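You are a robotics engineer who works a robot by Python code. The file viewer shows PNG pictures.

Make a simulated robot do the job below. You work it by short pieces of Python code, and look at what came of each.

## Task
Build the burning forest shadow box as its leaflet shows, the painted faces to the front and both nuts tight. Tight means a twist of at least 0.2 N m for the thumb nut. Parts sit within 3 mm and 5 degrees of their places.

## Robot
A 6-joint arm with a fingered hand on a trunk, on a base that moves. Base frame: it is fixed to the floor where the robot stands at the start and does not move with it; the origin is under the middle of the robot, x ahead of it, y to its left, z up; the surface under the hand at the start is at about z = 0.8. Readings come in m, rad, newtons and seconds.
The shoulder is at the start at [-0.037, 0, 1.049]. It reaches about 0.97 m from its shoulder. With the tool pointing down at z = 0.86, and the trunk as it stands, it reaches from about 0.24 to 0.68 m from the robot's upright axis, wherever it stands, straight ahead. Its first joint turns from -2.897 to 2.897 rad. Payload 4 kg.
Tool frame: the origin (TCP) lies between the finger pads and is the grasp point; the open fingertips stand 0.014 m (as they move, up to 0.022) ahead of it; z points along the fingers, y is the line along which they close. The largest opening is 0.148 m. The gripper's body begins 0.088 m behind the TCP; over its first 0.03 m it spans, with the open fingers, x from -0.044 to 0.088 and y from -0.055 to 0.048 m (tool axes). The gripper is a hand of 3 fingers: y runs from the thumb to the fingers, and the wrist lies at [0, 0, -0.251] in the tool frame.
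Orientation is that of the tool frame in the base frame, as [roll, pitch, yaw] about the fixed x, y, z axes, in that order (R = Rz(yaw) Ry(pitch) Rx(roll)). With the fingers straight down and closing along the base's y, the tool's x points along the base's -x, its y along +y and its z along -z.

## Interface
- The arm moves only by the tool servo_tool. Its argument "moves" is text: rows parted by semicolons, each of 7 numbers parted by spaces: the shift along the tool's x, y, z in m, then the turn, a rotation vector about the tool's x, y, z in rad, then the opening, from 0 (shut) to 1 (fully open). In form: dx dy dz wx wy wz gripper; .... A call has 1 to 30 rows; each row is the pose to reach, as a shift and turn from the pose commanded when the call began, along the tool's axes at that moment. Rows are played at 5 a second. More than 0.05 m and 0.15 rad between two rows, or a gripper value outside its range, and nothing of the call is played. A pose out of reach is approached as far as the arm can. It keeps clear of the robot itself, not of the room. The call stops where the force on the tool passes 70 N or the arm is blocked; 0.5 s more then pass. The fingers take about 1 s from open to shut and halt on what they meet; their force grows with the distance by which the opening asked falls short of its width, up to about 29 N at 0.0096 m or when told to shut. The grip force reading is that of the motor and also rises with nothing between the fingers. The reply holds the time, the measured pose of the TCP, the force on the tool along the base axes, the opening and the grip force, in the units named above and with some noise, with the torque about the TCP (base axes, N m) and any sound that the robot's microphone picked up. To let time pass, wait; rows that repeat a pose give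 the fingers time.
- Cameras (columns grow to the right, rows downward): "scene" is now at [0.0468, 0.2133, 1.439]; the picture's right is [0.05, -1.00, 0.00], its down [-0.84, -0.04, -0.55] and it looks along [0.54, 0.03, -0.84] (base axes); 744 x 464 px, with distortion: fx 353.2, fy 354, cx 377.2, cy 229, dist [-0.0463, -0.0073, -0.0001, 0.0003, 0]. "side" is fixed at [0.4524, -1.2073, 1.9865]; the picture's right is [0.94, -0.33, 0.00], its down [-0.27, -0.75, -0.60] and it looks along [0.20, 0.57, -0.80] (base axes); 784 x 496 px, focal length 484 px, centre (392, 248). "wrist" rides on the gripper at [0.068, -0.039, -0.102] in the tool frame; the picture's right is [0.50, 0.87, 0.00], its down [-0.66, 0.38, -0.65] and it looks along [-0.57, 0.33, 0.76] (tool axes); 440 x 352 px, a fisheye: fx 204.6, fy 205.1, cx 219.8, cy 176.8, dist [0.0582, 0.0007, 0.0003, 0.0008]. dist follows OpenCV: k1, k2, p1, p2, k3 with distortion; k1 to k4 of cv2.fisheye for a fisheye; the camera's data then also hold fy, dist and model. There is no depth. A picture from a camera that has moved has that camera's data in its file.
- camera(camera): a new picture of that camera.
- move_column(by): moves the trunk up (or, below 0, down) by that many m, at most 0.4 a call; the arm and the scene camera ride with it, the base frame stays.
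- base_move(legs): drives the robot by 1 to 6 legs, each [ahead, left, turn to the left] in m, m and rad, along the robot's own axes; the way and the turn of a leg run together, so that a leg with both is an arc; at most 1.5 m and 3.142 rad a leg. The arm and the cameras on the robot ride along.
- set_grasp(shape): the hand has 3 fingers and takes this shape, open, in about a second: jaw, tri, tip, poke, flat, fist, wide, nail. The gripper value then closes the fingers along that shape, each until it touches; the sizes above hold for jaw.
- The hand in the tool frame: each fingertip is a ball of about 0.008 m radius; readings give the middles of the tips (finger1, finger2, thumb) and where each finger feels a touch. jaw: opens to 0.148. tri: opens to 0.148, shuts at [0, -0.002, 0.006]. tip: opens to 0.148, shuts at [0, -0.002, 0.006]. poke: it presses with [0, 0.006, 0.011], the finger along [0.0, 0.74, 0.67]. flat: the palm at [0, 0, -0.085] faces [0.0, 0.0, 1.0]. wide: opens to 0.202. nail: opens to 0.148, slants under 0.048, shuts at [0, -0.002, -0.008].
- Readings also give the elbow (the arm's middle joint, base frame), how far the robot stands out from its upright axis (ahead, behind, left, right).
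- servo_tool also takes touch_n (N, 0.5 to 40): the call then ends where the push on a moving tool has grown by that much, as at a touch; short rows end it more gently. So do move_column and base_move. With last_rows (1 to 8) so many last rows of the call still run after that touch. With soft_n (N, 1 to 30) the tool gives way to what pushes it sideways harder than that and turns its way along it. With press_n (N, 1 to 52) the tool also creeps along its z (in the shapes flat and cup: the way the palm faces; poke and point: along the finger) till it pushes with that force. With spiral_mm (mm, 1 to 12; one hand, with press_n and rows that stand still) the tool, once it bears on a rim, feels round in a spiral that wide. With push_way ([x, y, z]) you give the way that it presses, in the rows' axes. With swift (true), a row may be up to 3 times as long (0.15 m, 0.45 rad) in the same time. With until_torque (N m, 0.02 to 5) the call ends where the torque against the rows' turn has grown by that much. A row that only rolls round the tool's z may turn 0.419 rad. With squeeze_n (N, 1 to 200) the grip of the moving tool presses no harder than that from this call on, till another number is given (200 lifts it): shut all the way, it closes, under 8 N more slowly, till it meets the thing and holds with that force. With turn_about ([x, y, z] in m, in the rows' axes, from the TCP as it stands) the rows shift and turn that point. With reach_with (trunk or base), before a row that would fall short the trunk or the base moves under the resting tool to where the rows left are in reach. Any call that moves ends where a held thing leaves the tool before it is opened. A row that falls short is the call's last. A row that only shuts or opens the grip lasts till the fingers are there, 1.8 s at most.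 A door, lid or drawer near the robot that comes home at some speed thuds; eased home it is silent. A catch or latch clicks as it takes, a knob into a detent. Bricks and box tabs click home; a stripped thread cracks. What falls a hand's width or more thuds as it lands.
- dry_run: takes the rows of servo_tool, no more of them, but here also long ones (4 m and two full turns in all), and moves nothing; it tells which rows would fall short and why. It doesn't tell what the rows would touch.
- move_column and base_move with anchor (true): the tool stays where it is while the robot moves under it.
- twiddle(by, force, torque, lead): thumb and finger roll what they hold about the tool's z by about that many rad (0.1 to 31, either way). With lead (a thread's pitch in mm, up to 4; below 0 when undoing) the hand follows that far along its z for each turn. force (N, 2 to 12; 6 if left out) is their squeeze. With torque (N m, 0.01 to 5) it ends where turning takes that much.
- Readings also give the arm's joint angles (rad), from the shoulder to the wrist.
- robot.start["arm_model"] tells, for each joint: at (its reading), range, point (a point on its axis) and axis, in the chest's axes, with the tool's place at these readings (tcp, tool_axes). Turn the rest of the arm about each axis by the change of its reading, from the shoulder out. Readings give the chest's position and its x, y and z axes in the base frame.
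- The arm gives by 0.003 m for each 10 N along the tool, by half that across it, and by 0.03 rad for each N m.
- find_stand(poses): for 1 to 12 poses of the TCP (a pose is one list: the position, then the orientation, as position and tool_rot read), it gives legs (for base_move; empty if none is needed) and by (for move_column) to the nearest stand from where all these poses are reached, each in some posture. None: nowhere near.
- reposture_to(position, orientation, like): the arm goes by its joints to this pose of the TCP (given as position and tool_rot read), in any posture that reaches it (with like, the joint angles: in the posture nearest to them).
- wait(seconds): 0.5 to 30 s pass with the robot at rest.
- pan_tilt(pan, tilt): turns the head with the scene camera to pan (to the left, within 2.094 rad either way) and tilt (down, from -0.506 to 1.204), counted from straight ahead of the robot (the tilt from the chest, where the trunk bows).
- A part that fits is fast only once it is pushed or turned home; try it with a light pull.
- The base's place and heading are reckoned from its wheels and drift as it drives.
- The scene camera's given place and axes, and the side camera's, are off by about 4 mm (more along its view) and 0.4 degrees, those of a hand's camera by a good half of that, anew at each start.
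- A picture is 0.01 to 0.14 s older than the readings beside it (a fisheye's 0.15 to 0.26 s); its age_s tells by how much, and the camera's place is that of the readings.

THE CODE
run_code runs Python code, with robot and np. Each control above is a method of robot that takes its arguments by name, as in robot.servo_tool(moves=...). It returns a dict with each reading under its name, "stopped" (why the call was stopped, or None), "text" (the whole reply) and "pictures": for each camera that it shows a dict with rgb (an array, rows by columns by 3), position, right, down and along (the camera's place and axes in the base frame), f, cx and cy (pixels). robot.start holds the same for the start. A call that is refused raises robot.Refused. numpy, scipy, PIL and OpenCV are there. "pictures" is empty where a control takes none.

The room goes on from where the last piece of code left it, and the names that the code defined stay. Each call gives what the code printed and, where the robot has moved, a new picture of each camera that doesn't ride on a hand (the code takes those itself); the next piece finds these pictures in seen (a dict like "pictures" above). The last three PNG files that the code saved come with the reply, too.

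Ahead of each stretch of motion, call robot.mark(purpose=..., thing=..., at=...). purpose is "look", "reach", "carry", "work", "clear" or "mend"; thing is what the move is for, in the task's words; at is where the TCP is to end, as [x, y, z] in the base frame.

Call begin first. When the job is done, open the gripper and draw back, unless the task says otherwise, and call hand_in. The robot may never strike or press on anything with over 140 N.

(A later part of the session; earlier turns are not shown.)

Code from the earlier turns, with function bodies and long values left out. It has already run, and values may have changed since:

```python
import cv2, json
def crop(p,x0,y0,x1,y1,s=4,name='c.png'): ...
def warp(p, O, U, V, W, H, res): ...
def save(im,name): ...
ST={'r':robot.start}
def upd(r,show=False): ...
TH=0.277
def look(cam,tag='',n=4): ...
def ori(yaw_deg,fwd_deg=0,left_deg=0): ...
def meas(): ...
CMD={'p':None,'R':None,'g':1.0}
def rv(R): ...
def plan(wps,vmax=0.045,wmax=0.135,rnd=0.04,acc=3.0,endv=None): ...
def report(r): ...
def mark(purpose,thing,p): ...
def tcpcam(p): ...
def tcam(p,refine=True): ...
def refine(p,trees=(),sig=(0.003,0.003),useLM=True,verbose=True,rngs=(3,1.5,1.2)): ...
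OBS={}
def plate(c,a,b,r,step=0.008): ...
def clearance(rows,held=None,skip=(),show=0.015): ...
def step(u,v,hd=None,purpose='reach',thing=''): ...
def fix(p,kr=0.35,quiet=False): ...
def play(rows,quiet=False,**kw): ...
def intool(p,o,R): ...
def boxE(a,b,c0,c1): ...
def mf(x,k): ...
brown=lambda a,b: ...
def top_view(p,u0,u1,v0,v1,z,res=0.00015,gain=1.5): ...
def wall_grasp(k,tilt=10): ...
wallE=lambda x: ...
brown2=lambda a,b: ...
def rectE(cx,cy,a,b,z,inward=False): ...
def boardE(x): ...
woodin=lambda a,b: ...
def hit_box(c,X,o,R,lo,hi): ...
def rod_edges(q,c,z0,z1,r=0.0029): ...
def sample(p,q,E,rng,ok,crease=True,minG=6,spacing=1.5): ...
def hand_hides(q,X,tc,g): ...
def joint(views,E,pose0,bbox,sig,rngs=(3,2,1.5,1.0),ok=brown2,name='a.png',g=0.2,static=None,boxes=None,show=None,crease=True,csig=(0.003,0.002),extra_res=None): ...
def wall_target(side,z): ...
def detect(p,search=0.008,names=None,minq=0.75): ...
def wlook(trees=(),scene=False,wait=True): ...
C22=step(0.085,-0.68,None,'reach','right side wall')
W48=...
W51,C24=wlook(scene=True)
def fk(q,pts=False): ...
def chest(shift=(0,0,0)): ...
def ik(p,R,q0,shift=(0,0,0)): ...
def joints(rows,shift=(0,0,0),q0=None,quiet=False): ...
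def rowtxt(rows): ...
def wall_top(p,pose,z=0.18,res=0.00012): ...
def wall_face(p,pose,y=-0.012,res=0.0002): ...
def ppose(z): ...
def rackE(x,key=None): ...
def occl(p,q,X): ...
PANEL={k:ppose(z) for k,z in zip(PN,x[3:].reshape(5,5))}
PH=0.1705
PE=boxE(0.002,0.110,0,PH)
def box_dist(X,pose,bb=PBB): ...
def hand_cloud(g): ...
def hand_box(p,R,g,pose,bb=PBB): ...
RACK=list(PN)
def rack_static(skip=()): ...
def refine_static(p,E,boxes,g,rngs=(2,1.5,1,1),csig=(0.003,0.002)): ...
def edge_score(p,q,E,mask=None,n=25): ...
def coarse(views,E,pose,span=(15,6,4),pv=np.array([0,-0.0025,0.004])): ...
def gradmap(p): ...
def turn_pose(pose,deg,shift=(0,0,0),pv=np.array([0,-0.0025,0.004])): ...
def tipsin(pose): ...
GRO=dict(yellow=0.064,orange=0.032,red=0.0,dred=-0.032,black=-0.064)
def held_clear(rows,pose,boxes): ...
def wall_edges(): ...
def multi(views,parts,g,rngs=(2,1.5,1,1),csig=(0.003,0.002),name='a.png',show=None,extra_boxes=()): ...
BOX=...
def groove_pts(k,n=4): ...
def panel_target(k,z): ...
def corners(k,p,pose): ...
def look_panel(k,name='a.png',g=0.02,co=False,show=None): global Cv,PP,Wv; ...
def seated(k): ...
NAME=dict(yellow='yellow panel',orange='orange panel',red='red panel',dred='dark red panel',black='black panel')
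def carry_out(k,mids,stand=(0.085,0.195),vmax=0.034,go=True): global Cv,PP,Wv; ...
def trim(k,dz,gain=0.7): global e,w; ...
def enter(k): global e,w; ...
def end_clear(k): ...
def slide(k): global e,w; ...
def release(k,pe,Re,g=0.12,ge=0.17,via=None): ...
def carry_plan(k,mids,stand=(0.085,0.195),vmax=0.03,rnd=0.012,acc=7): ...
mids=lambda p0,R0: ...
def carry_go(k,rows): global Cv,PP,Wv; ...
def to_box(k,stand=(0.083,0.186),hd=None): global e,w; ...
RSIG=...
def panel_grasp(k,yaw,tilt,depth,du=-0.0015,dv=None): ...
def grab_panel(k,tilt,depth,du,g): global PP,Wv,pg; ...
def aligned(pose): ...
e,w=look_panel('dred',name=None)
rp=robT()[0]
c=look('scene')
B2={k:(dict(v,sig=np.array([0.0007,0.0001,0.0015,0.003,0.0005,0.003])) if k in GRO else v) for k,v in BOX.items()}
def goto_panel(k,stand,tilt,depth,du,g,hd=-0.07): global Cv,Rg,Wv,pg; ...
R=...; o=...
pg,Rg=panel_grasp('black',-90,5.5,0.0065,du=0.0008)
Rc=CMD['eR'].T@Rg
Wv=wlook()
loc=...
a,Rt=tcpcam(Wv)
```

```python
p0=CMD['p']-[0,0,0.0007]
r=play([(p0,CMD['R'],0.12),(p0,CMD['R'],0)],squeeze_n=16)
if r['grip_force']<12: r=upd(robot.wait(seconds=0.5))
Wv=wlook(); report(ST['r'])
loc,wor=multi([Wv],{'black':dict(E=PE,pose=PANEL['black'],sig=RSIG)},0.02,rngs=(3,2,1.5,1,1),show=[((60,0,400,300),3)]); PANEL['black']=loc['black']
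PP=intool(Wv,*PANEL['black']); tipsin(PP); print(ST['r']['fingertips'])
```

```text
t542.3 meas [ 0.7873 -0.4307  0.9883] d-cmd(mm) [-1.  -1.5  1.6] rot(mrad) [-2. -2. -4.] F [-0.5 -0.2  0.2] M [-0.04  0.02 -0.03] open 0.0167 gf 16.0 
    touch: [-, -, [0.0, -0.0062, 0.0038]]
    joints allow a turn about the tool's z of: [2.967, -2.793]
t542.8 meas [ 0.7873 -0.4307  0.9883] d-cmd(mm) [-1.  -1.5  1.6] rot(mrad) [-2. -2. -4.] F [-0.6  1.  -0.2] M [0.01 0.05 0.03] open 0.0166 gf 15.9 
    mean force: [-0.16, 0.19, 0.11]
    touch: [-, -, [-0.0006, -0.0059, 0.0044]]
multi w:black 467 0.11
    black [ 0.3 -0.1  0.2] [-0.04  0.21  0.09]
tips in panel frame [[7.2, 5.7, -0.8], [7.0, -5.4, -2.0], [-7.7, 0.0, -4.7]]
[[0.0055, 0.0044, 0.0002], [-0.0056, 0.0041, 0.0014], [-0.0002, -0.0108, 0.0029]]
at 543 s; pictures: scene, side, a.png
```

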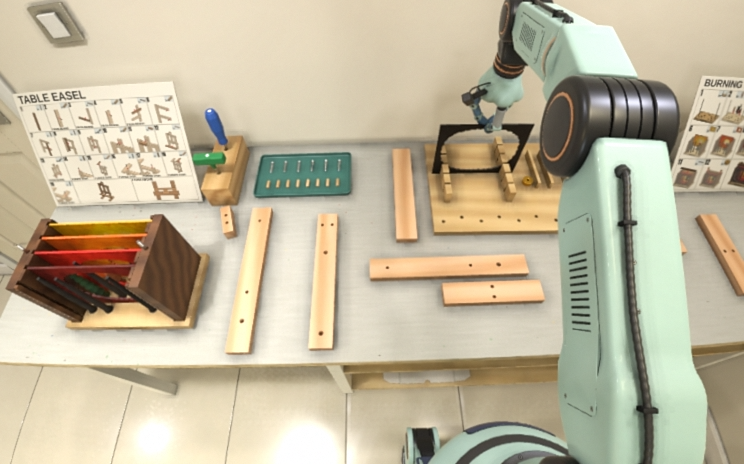

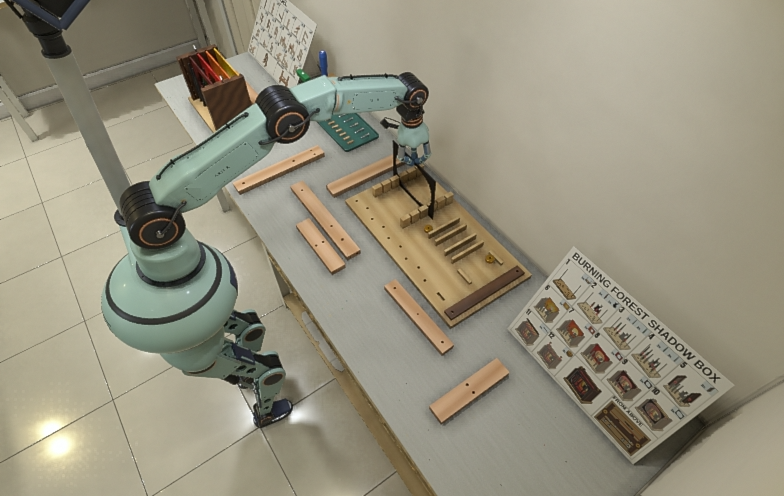

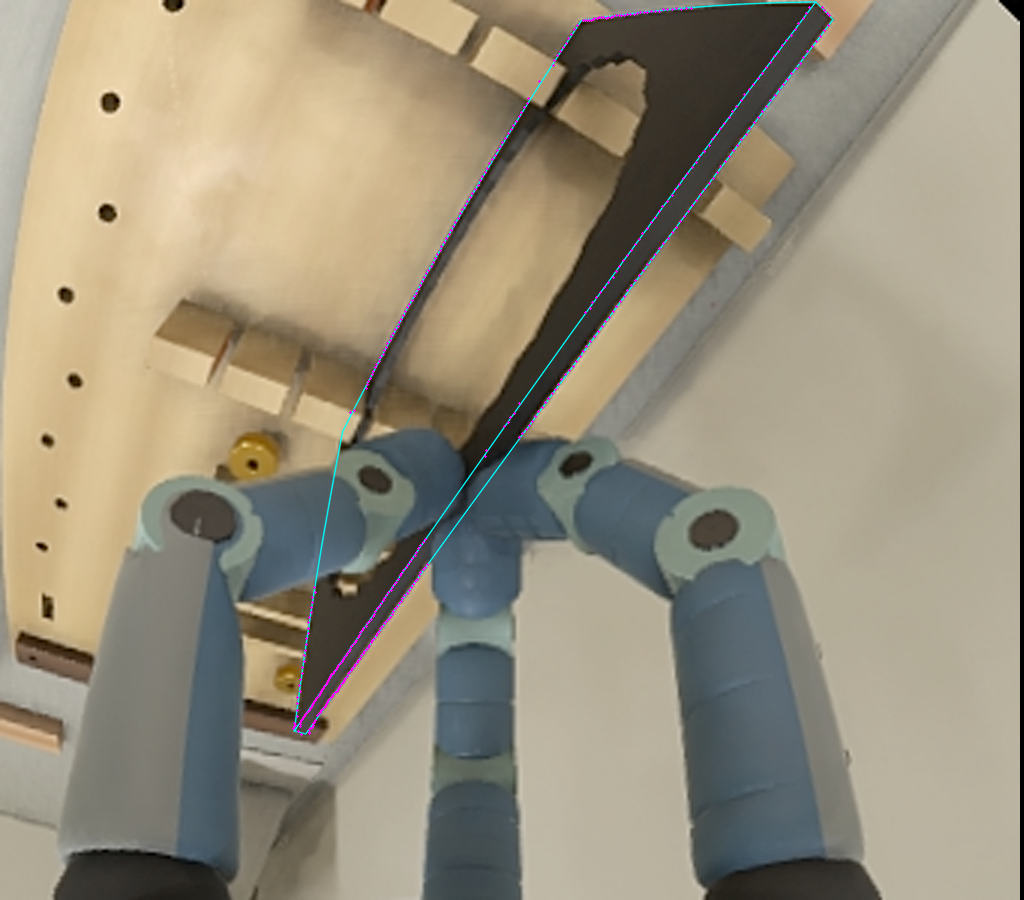

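```python
mark('mend',NAME['black'],CMD['p']-[0,0,0.001])
p0=CMD['p'].copy()
r=play([(p0,CMD['R'],0.17),(p0-[0,0,0.001],CMD['R'],0.17),(p0-[0,0,0.001],CMD['R'],0)],squeeze_n=16)
if r['grip_force']<12: r=upd(robot.wait(seconds=0.5))
Wv=wlook(); report(ST['r'])
loc,wor=multi([Wv],{'black':dict(E=PE,pose=PANEL['black'],sig=RSIG)},0.02,rngs=(3,2,1.5,1,1),show=[((60,0,400,300),3)]); PANEL['black']=loc['black']
PP=intool(Wv,*PANEL['black']); tipsin(PP); print(ST['r']['fingertips'])
```

```text
t545.1 meas [ 0.7866 -0.4311  0.9895] d-cmd(mm) [-1.7 -1.9  3.8] rot(mrad) [-2. -2. -4.] F [ 0.  -0.3 -0.3] M [0.   0.01 0.03] open 0.0015 gf 5.7 
    touch: [-, [-0.0042, -0.0006, 0.0074], [-0.0002, -0.0073, 0.0072]]
    joints allow a turn about the tool's z of: [2.967, -2.793]
t546.1 meas [ 0.7866 -0.4311  0.9891] d-cmd(mm) [-1.7 -1.9  3.4] rot(mrad) [-2. -2. -4.] F [-1.1  0.2 -0.4] M [-0.01  0.01  0.01] open 0.0025 gf 16.0 
    mean force: [-0.44, 0.19, 0.16]
    touch: [-, -, [0.0002, -0.0052, 0.0058]]
multi w:black 486 0.10
    black [0.1 0.8 0.1] [-0.    0.18 -0.07]
tips in panel frame [[6.6, 6.5, -6.5], [6.6, -5.2, -6.6], [-8.5, 0.6, -8.4]]
[[0.0057, 0.0039, 0.0052], [-0.006, 0.0039, 0.0053], [-0.0001, -0.0113, 0.0058]]
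at 546 s; pictures: scene, side, a.png
```

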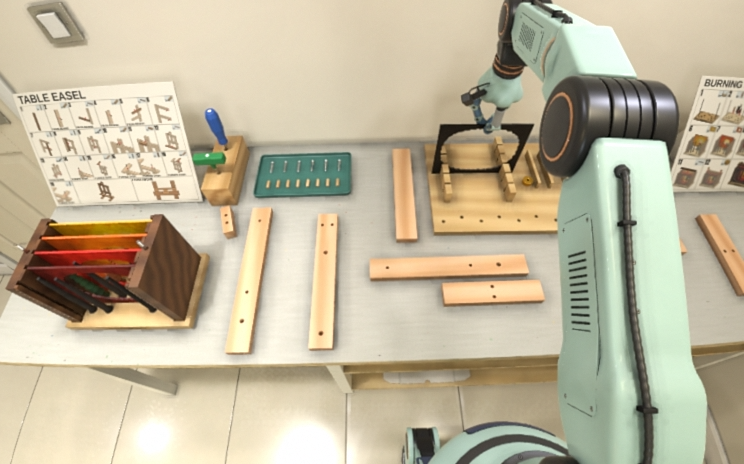

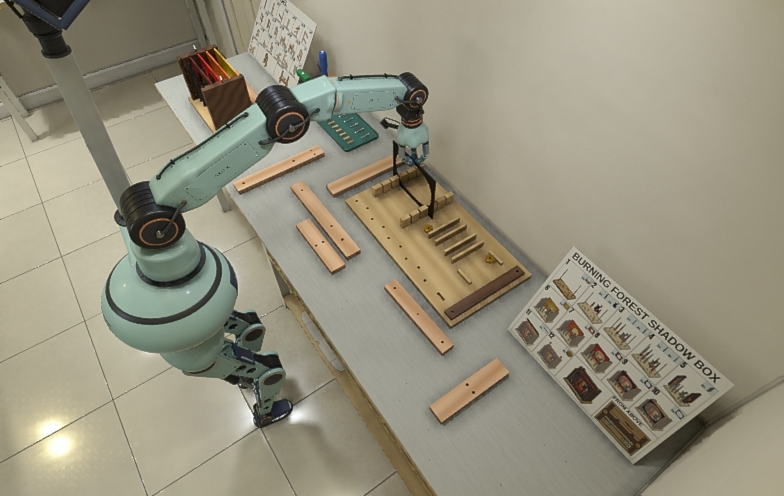

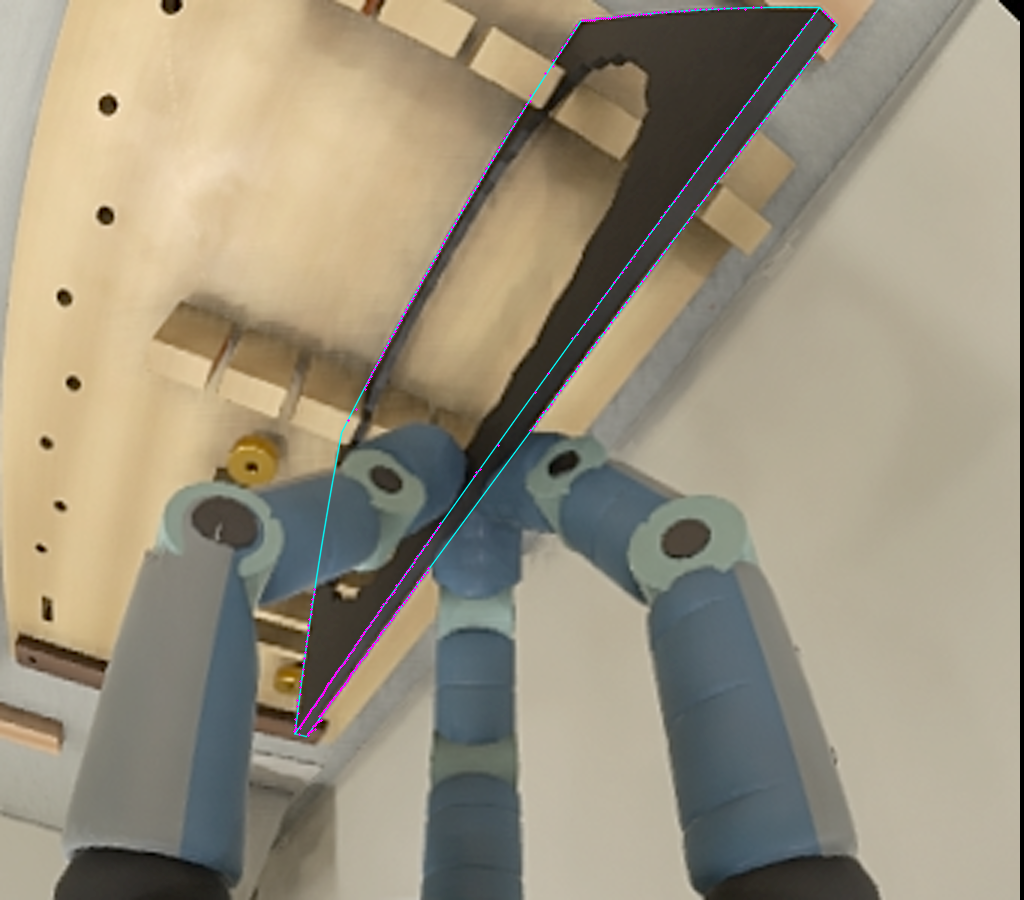

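```python
PP=turn_pose(aligned(PP),[1.5,0,0]); print(PP)
RACK.remove('black'); OBS.pop('black'); fix(Wv,kr=0.3)
rows,ok=carry_plan('black',lambda p0,R0:[(p0+[0,0,0.07],R0,0),(p0+[-0.09,0.04,0.15],R0,0)],stand=(0.05,0.195),vmax=0.032,rnd=0.02,acc=7)
if ok: carry_go('black',rows)
```

```text
(array([-0.0004, -0.0069,  0.1686]), array([[-0.0014,  1.    , -0.0022],
       [ 0.9997,  0.0015,  0.0262],
       [ 0.0262, -0.0022, -0.9997]]))
cam-cmd [-0.2  1.5  0.5] [-0.5 -1.  -2.9] tcp [ 0.7881 -0.4277  0.9861]
joints end [-0.57 -0.02  0.    1.76 -0.07  1.29  0.5 ] margins [2.3  1.09 0.65 2.79 0.67 2.5 ] err 0.0000 max step 0.14
elbow [0.76 0.74 0.72 0.68 0.68 0.82 0.96 1.07 1.17 1.27 1.36 1.44 1.51 1.57 1.62 1.67 1.7  1.72 1.74 1.75 1.76 1.76]
[[ 0.788  0.788  0.788  0.788  0.783  0.766  0.743  0.721  0.698  0.674]
 [-0.428 -0.428 -0.428 -0.428 -0.426 -0.418 -0.408 -0.398 -0.386 -0.369]
 [ 0.992  1.002  1.016  1.035  1.057  1.076  1.096  1.116  1.134  1.144]]
t551.0 meas [ 0.4478 -0.2004  1.218 ] d-cmd(mm) [-1.3 -4.5  1.3] rot(mrad) [-1. -2.  2.] F [0.2 0.4 0. ] M [ 0.01 -0.02  0.05] open 0.0025 gf 15.6 
    touch: [-, -, [-0.0005, -0.0055, 0.0056]]
    joints allow a turn about the tool's z of: [2.443, -3.491]
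t551.5 meas [ 0.4476 -0.2006  1.2182] d-cmd(mm) [-1.4 -4.7  1.5] rot(mrad) [-1. -2.  2.] F [ 0.3 -0.2 -0.1] M [-0.    0.02 -0.01] open 0.0025 gf 16.4 
    mean force: [0.13, -0.3, -0.01]
    touch: [-, -, [-0.0002, -0.0062, 0.0056]]
coarse [1.  0.1 0.1 0.  0.  0.5] score 1698 from 1657
coarse [ 0.2 -0.3  0.2  0.   0.   0. ] score 1701 from 1698
joint [('wp', 511, 0.09), ('sp', 334, 0.16)] in-hand change [-0.1 -0.1 -1.1] [-0.66  0.17 -0.21] sd [0.35 0.25 0.44]
tips in panel frame [[6.8, 6.5, -7.4], [6.7, -5.2, -7.4], [-8.4, 0.8, -8.5]]
(array([ 0.0008, -0.0086,  0.168 ]), array([[ 0.006 ,  0.9999, -0.0101],
       [ 0.9993, -0.0057,  0.0356],
       [ 0.0356, -0.0103, -0.9993]]))
part - target mm [  43.6  -571.84    1.76] deg [0.24 0.25 0.56]
at 551 s; pictures: scene, side, a.png
```

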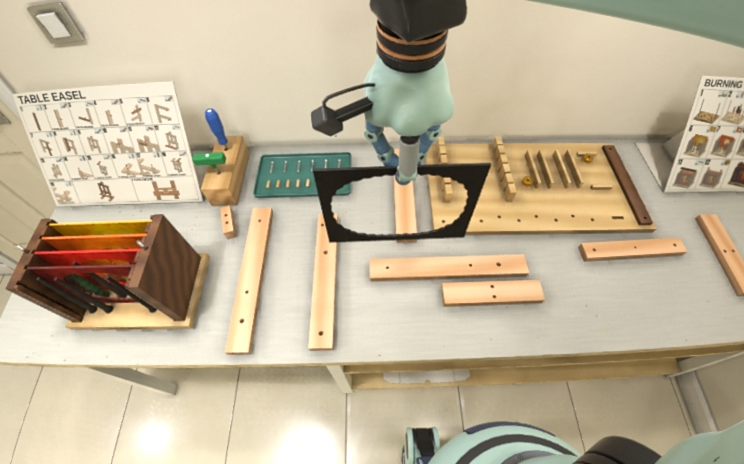

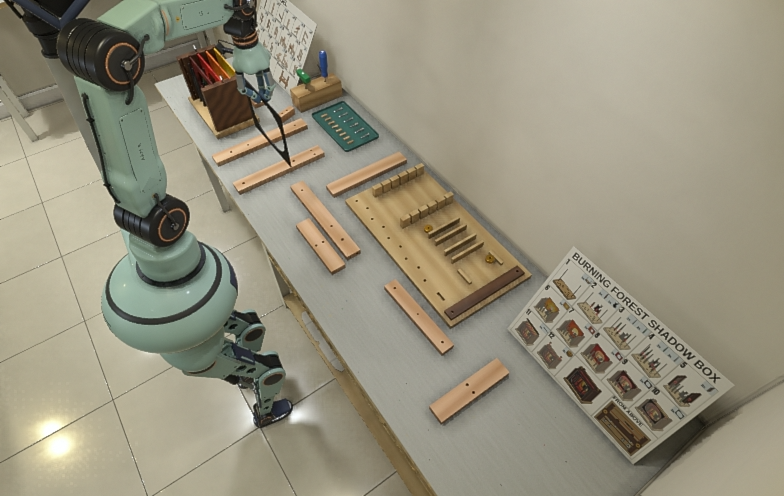

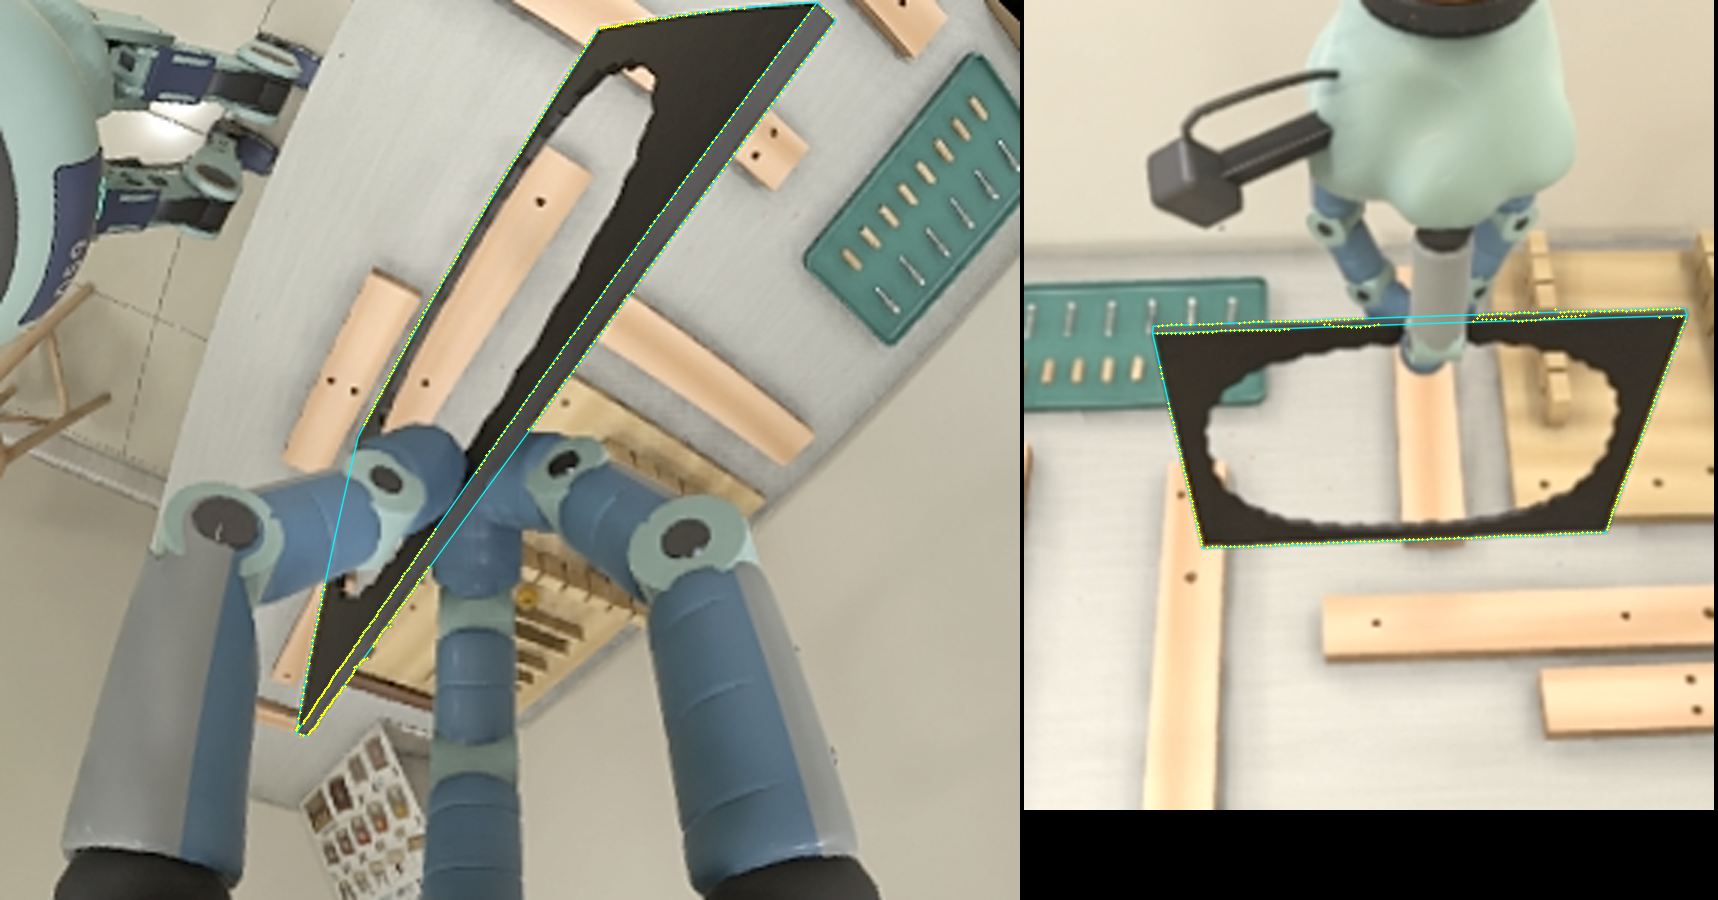

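```python
to_box('black',stand=(0.049,0.188))
```

```text
drive [-0.085  0.559] 0.0 stopped None [0.0149, 0.1937, 0.092] clock 556.6
stand 19 [-0.0011 -0.0162  0.1169] n 18 med 0.12 max 0.27 robot uv [0.0401 0.1734] hd -0.0681
t557.1 meas [0.4001 0.3498 1.2189] d-cmd(mm) [ 5.7 -3.6  2.2] rot(mrad) [-2. -3.  3.] F [ 0.   0.4 -0.1] M [-0.03  0.01 -0.01] open 0.0025 gf 15.8 
    mean force: [0.04, 0.12, -0.3]
    touch: [-, -, [0.0011, -0.0064, 0.0058]]
coarse [-0.1  0.3 -0.1 -0.5  0.   0. ] score 1560 from 1538
multi w:board 76 0.20 w:wL 55 0.14 w:wR 50 0.21 w:yellow 136 0.08 w:orange 82 0.06 w:pan 453 0.13 s:board 100 0.29 s:wL 113 0.14 s:wR 66 0.16 s:rods 7 0.36 s:dred 1 0.12 s:pan 338 0.13
    wL [ 0.1 -0.6  0. ] [ 0.   0.  -0.1]
    wR [-0.1 -0.  -0.1] [ 0.   -0.   -0.03]
    yellow [-0.2 -0.  -0. ] [-0.01 -0.    0.1 ]
    orange [0.2 0.  0. ] [-0.   0.   0.1]
    red [0. 0. 0.] [-0. -0.  0.]
    dred [-0.2 -0.  -0. ] [-0.   -0.    0.03]
    pan [ 0.3 -0.1 -0.2] [-0.01  0.24 -0.34]
span 221.1 corner-groove  L [ -5.8 -22.1  48.5]  R [ -2.6 -21.   47.1]
cam-cmd [ 7.1 -1.5 -1.3] [-3.9 -4.3  4.2]
part - target mm [ -4.04 -21.57  47.79] deg [0.38 0.24 0.84]
t559.3 meas [0.4036 0.372  1.1749] d-cmd(mm) [-1.2 -2.6  2.3] rot(mrad) [ 4.  3. -3.] F [-0.6  0.1 -0.3] M [0.03 0.   0.01] open 0.0025 gf 15.9 
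    touch: [-, -, [0.0, -0.0058, 0.006]]
    joints allow a turn about the tool's z of: [2.443, -3.491]
multi w:board 84 0.11 w:wL 80 0.15 w:wR 50 0.33 w:yellow 111 0.06 w:orange 132 0.11 w:pan 469 0.10 s:board 100 0.22 s:wL 69 0.12 s:wR 65 0.16 s:pan 309 0.17
    wL [ 0.2 -0.7 -0. ] [ 0.   -0.    0.05]
    wR [-0.3  0.3 -0.1] [ 0.  -0.   0.1]
    yellow [-0.3 -0.  -0.1] [-0.01 -0.    0.09]
    orange [-0. -0.  0.] [-0.   -0.    0.04]
    red [-0.  0. -0.] [-0. -0.  0.]
    dred [ 0.  0. -0.] [-0. -0. -0.]
    pan [0.3 0.1 0.4] [ 0.03 -0.18  0.06]
span 221.1 corner-groove  L [-0.1 -0.6  5. ]  R [-0.5  0.5  4.7]
cam-cmd [-0.1 -0.6  0.3] [ 4.3  1.9 -0.6]
part - target mm [-0.28 -0.07  4.85] deg [ 0.07  0.14 -0.09]
at 560 s; pictures: scene, side, a.png
```

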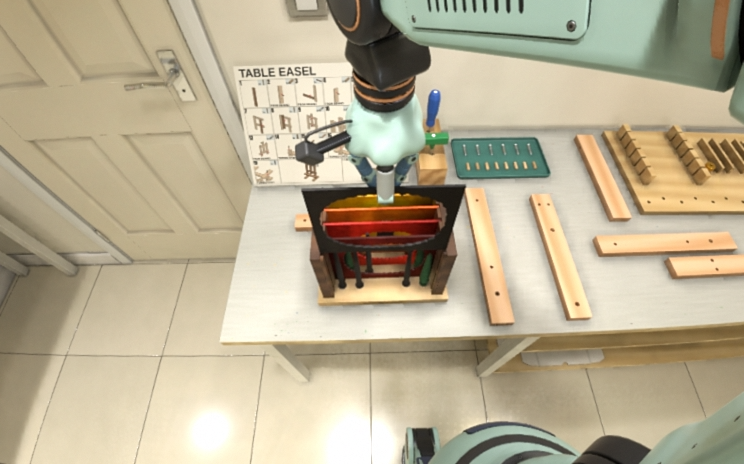

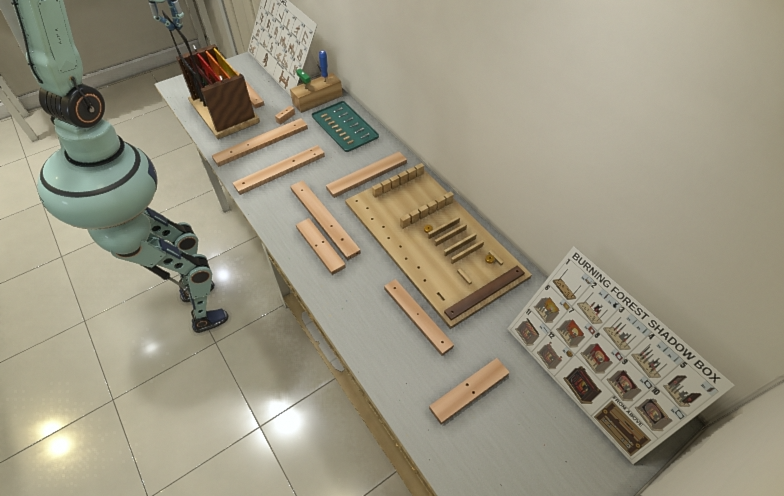

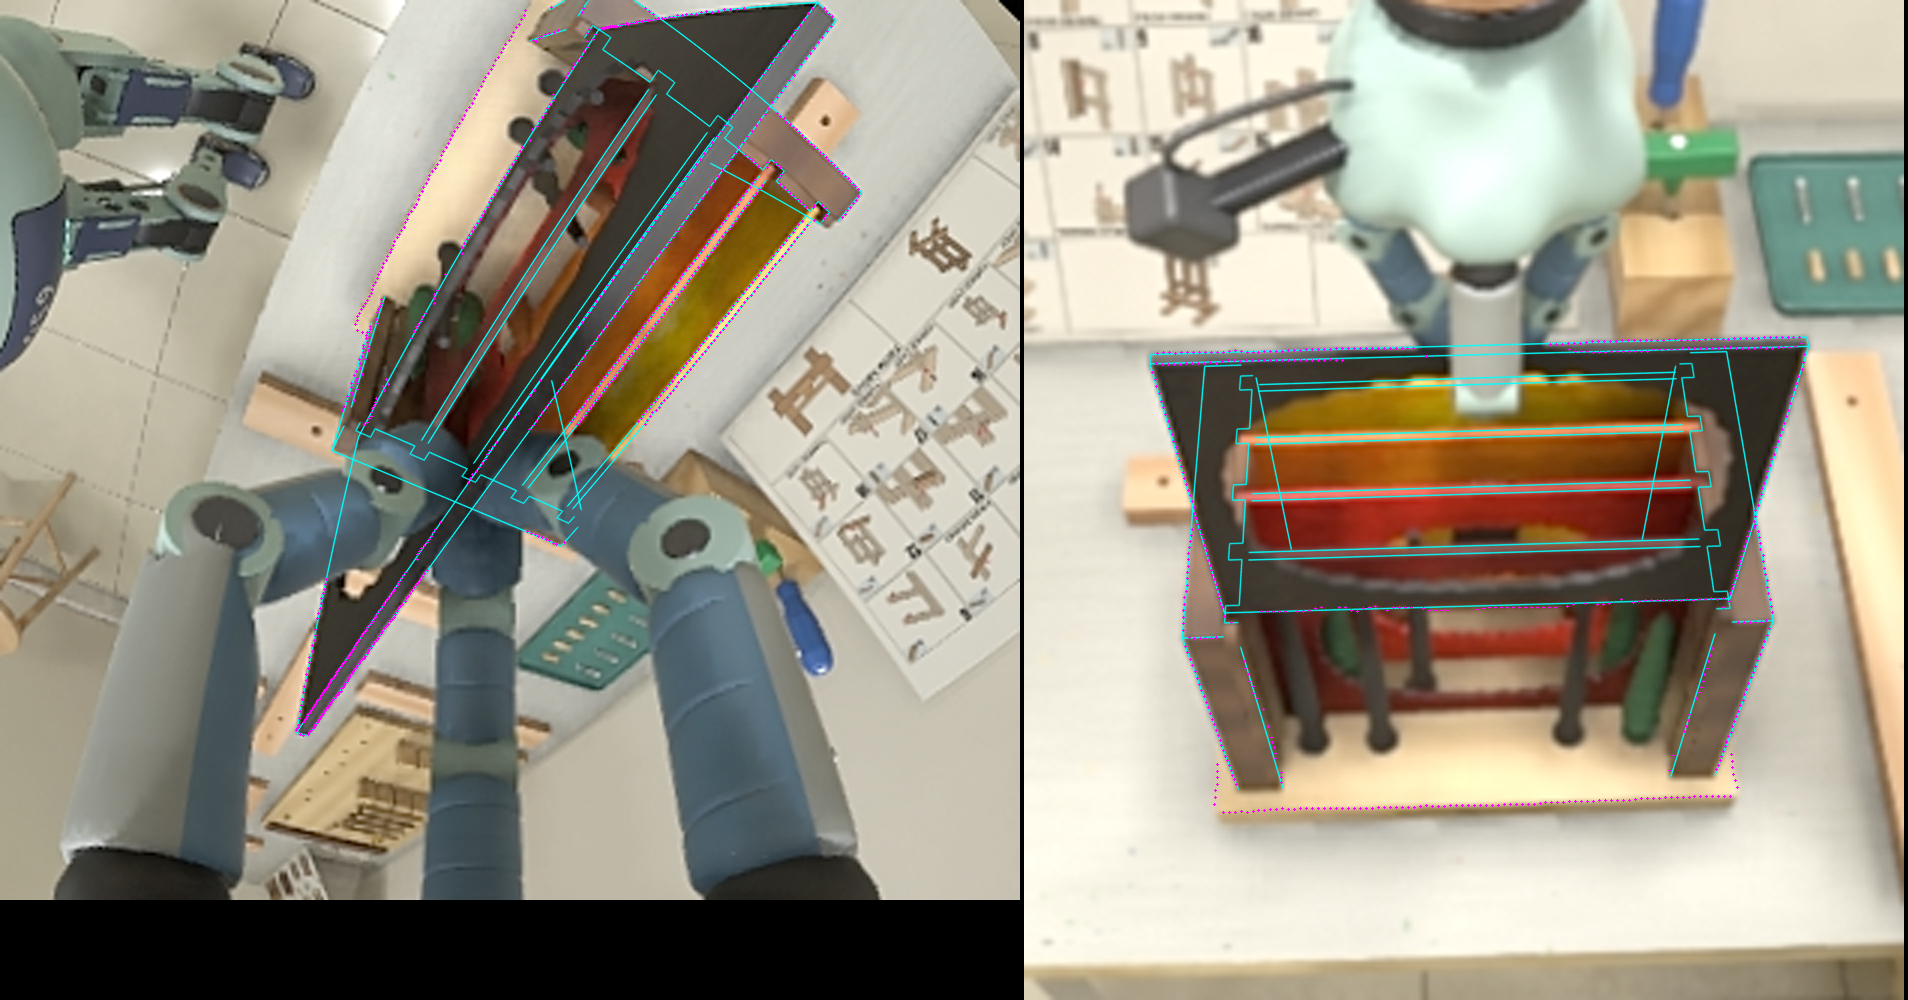

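```python
enter('black'); end_clear('black')
if e[2]<-0.006 and abs(w[0])<0.012 and abs(e[1])<0.0012 and abs(e[0])<0.0015: slide('black')
```

```text
t561.0 meas [0.4049 0.3735 1.1626] d-cmd(mm) [-0.  -1.1  3.8] rot(mrad) [ 4.  3. -3.] F [ 0.5  0.4 -0.6] M [-0.01  0.   -0.01] open 0.0025 gf 15.5 
    touch: [-, -, [-0.0002, -0.0061, 0.0061]]
    joints allow a turn about the tool's z of: [2.443, -3.491]
multi w:board 86 0.22 w:wL 87 0.17 w:wR 49 0.22 w:yellow 110 0.07 w:orange 128 0.12 w:pan 464 0.11 s:board 100 0.27 s:wL 73 0.18 s:wR 71 0.12 s:pan 290 0.18
    wL [ 0.2 -0.7 -0. ] [ 0.01 -0.   -0.05]
    wR [-0.1  0.2  0. ] [-0.   -0.    0.15]
    yellow [-0.4 -0.  -0.1] [-0.   -0.    0.06]
    orange [-0.1 -0.  -0. ] [-0.   -0.    0.05]
    red [0. 0. 0.] [-0.  0.  0.]
    dred [ 0. -0.  0.] [-0.  0.  0.]
    pan [-0.  -0.  -0.1] [-0.08  0.   -0.02]
span 221.2 corner-groove  L [ 1.2  0.2 -8. ]  R [ 0.8  1.4 -7.9]
cam-cmd [0.6 0.5 1.2] [ 3.1  0.7 -1. ]
part - target mm [ 1.    0.82 -7.97] deg [ 0.   -0.01 -0.1 ]
t561.5 meas [0.405  0.3734 1.1627] d-cmd(mm) [ 0.1 -1.2  3.9] rot(mrad) [ 4.  3. -3.] F [ 0.3  0.2 -0.4] M [-0.   -0.01  0.02] open 0.0025 gf 16.5 
    mean force: [-0.17, 0.18, -0.4]
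    touch: [-, -, [0.0002, -0.0062, 0.0057]]
0.03 [(np.float64(8.1), 'f11'), (np.float64(-2.6), 'th2')] (np.float64(0.019272648152462237), 'kL2', 'f1')
0.11 [(np.float64(5.9), 'f12'), (np.float64(0.8), 'f22')] (np.float64(0.016571751959658047), 'kL2', 'f1')
0.14 [(np.float64(5.0), 'f12'), (np.float64(1.9), 'f22')] (np.float64(0.01586669133097676), 'kL2', 'f1')
t568.8 meas [0.4026 0.3733 0.9952] d-cmd(mm) [-1.5 -0.7  5. ] rot(mrad) [ 4.  3. -4.] F [4.2 0.6 0.9] M [-0.02  0.01  0.02] open 0.0024 gf 16.0 
    touch: [-, -, [0.0, -0.0049, 0.0059]]
    joints allow a turn about the tool's z of: [2.269, -3.491]
descent [  -2.4   -0.1 -167.5] 0.16703216434311774
multi w:board 103 0.10 w:wL 218 0.11 w:wR 107 0.14 w:rods 19 0.16 w:yellow 133 0.10 w:orange 178 0.11 w:red 188 0.09 w:dred 178 0.10 w:pan 422 0.10 s:board 100 0.19 s:wL 121 0.14 s:wR 141 0.18 s:rods 13 0.32 s:yellow 19 0.14 s:orange 47 0.29 s:red 45 0.31 s:dred 33 0.25 s:pan 145 0.17
    wL [ 0.1 -0.7  0.1] [0.01 0.   0.03]
    wR [-0.   0.4  0.2] [-0.   -0.01  0.01]
    yellow [-0.7 -0.  -0. ] [-0.01 -0.    0.11]
    orange [ 0.   0.  -0.2] [-0.01 -0.    0.08]
    red [-0.1 -0.  -0.1] [ 0.   -0.    0.01]
    dred [0. 0. 0.] [-0.   -0.    0.06]
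    pan [-0.   0.1 -1.8] [-0.16 -0.01 -0.12]
span 221.2 corner-groove  L [   0.    -1.4 -173.9]  R [   0.    -0.2 -173.9]
cam-cmd [-0.2 -0.4  2.1] [ 3.3  0.  -2.4]
part - target mm [   0.02   -0.8  -173.86] deg [-0.  -0.2  0. ]
t569.3 meas [0.4025 0.3733 0.9952] d-cmd(mm) [-1.6 -0.6  5. ] rot(mrad) [ 4.  3. -4.] F [3.4 0.3 0.8] M [-0.03 -0.01 -0.02] open 0.0024 gf 16.3 
    mean force: [2.96, 0.23, 1.09]
    touch: [-, -, [-0.0007, -0.0052, 0.0054]]
above board 1.1370341597701783
tips in panel frame [[6.7, 6.4, -9.1], [6.6, -5.3, -9.1], [-7.4, 1.2, -9.5]]
at 569 s; pictures: scene, side, a.png
```

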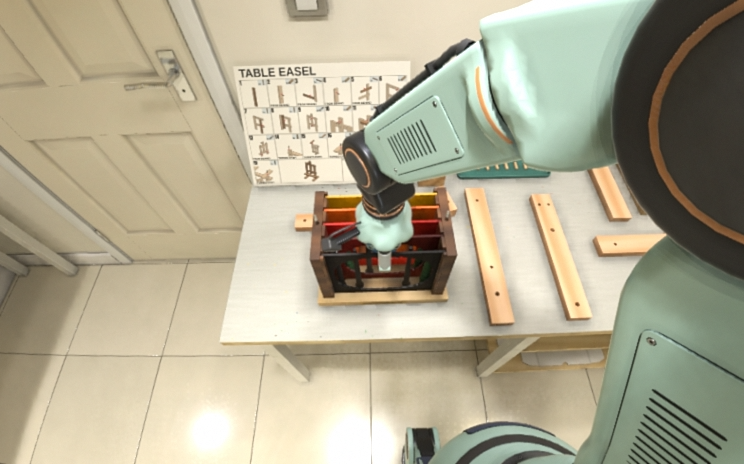

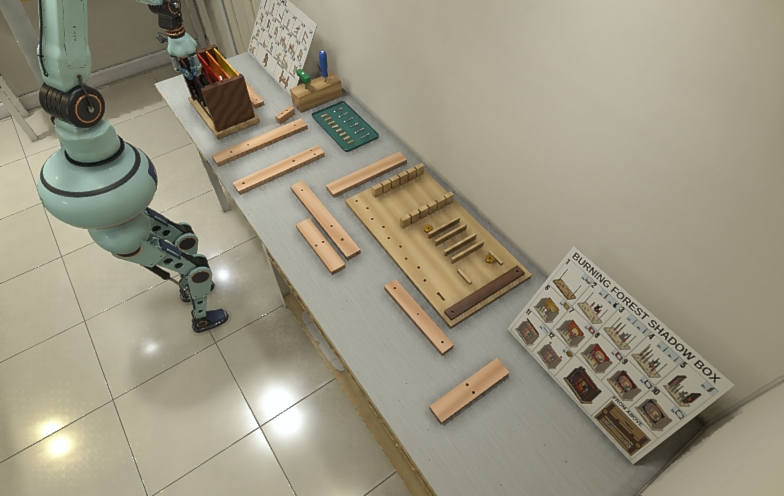

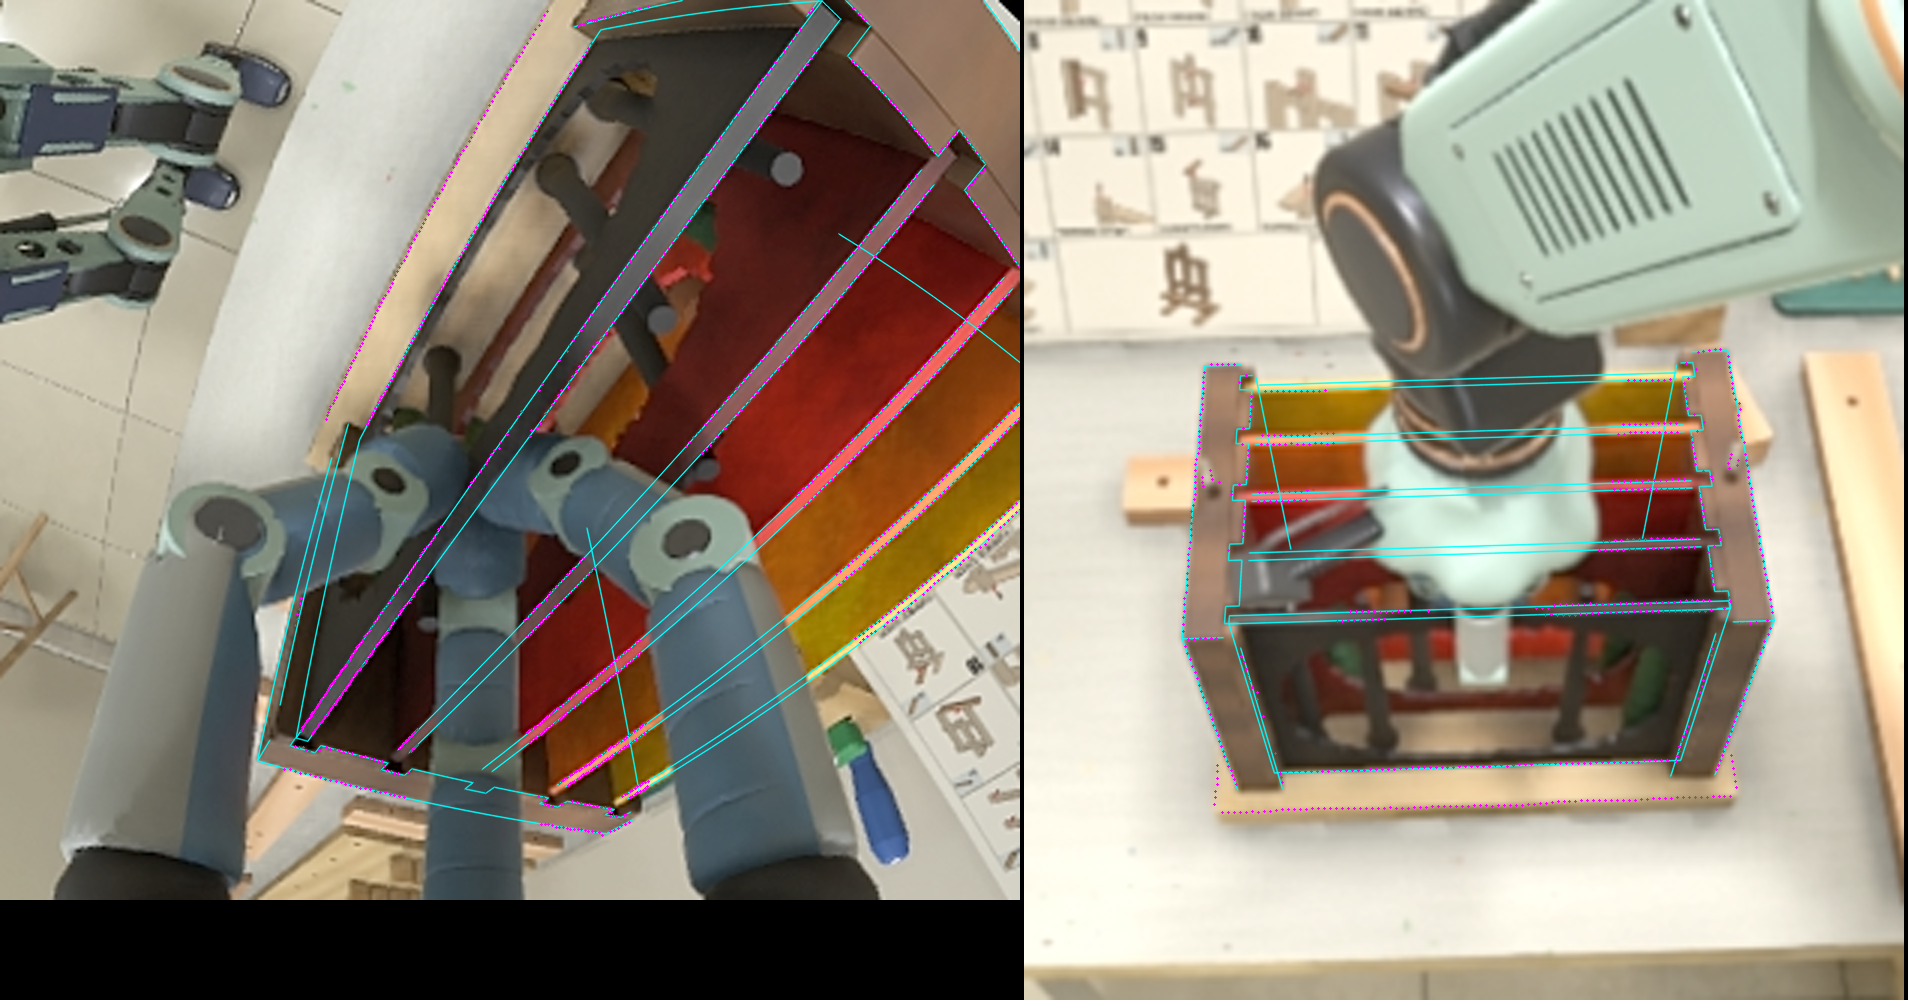

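```python
ims=[top_view(p,0.58,0.90,-0.73,-0.89,0.829,res=0.00025) for p in (C22,W48,W51)]
save(np.vstack(ims),'a.png')
crop(C22,555,60,735,195,8,'b.png')
S=look('side'); crop(S,500,240,745,470,6,'c.png')
```

```text
at 569 s; pictures: a.png, b.png, c.png
```

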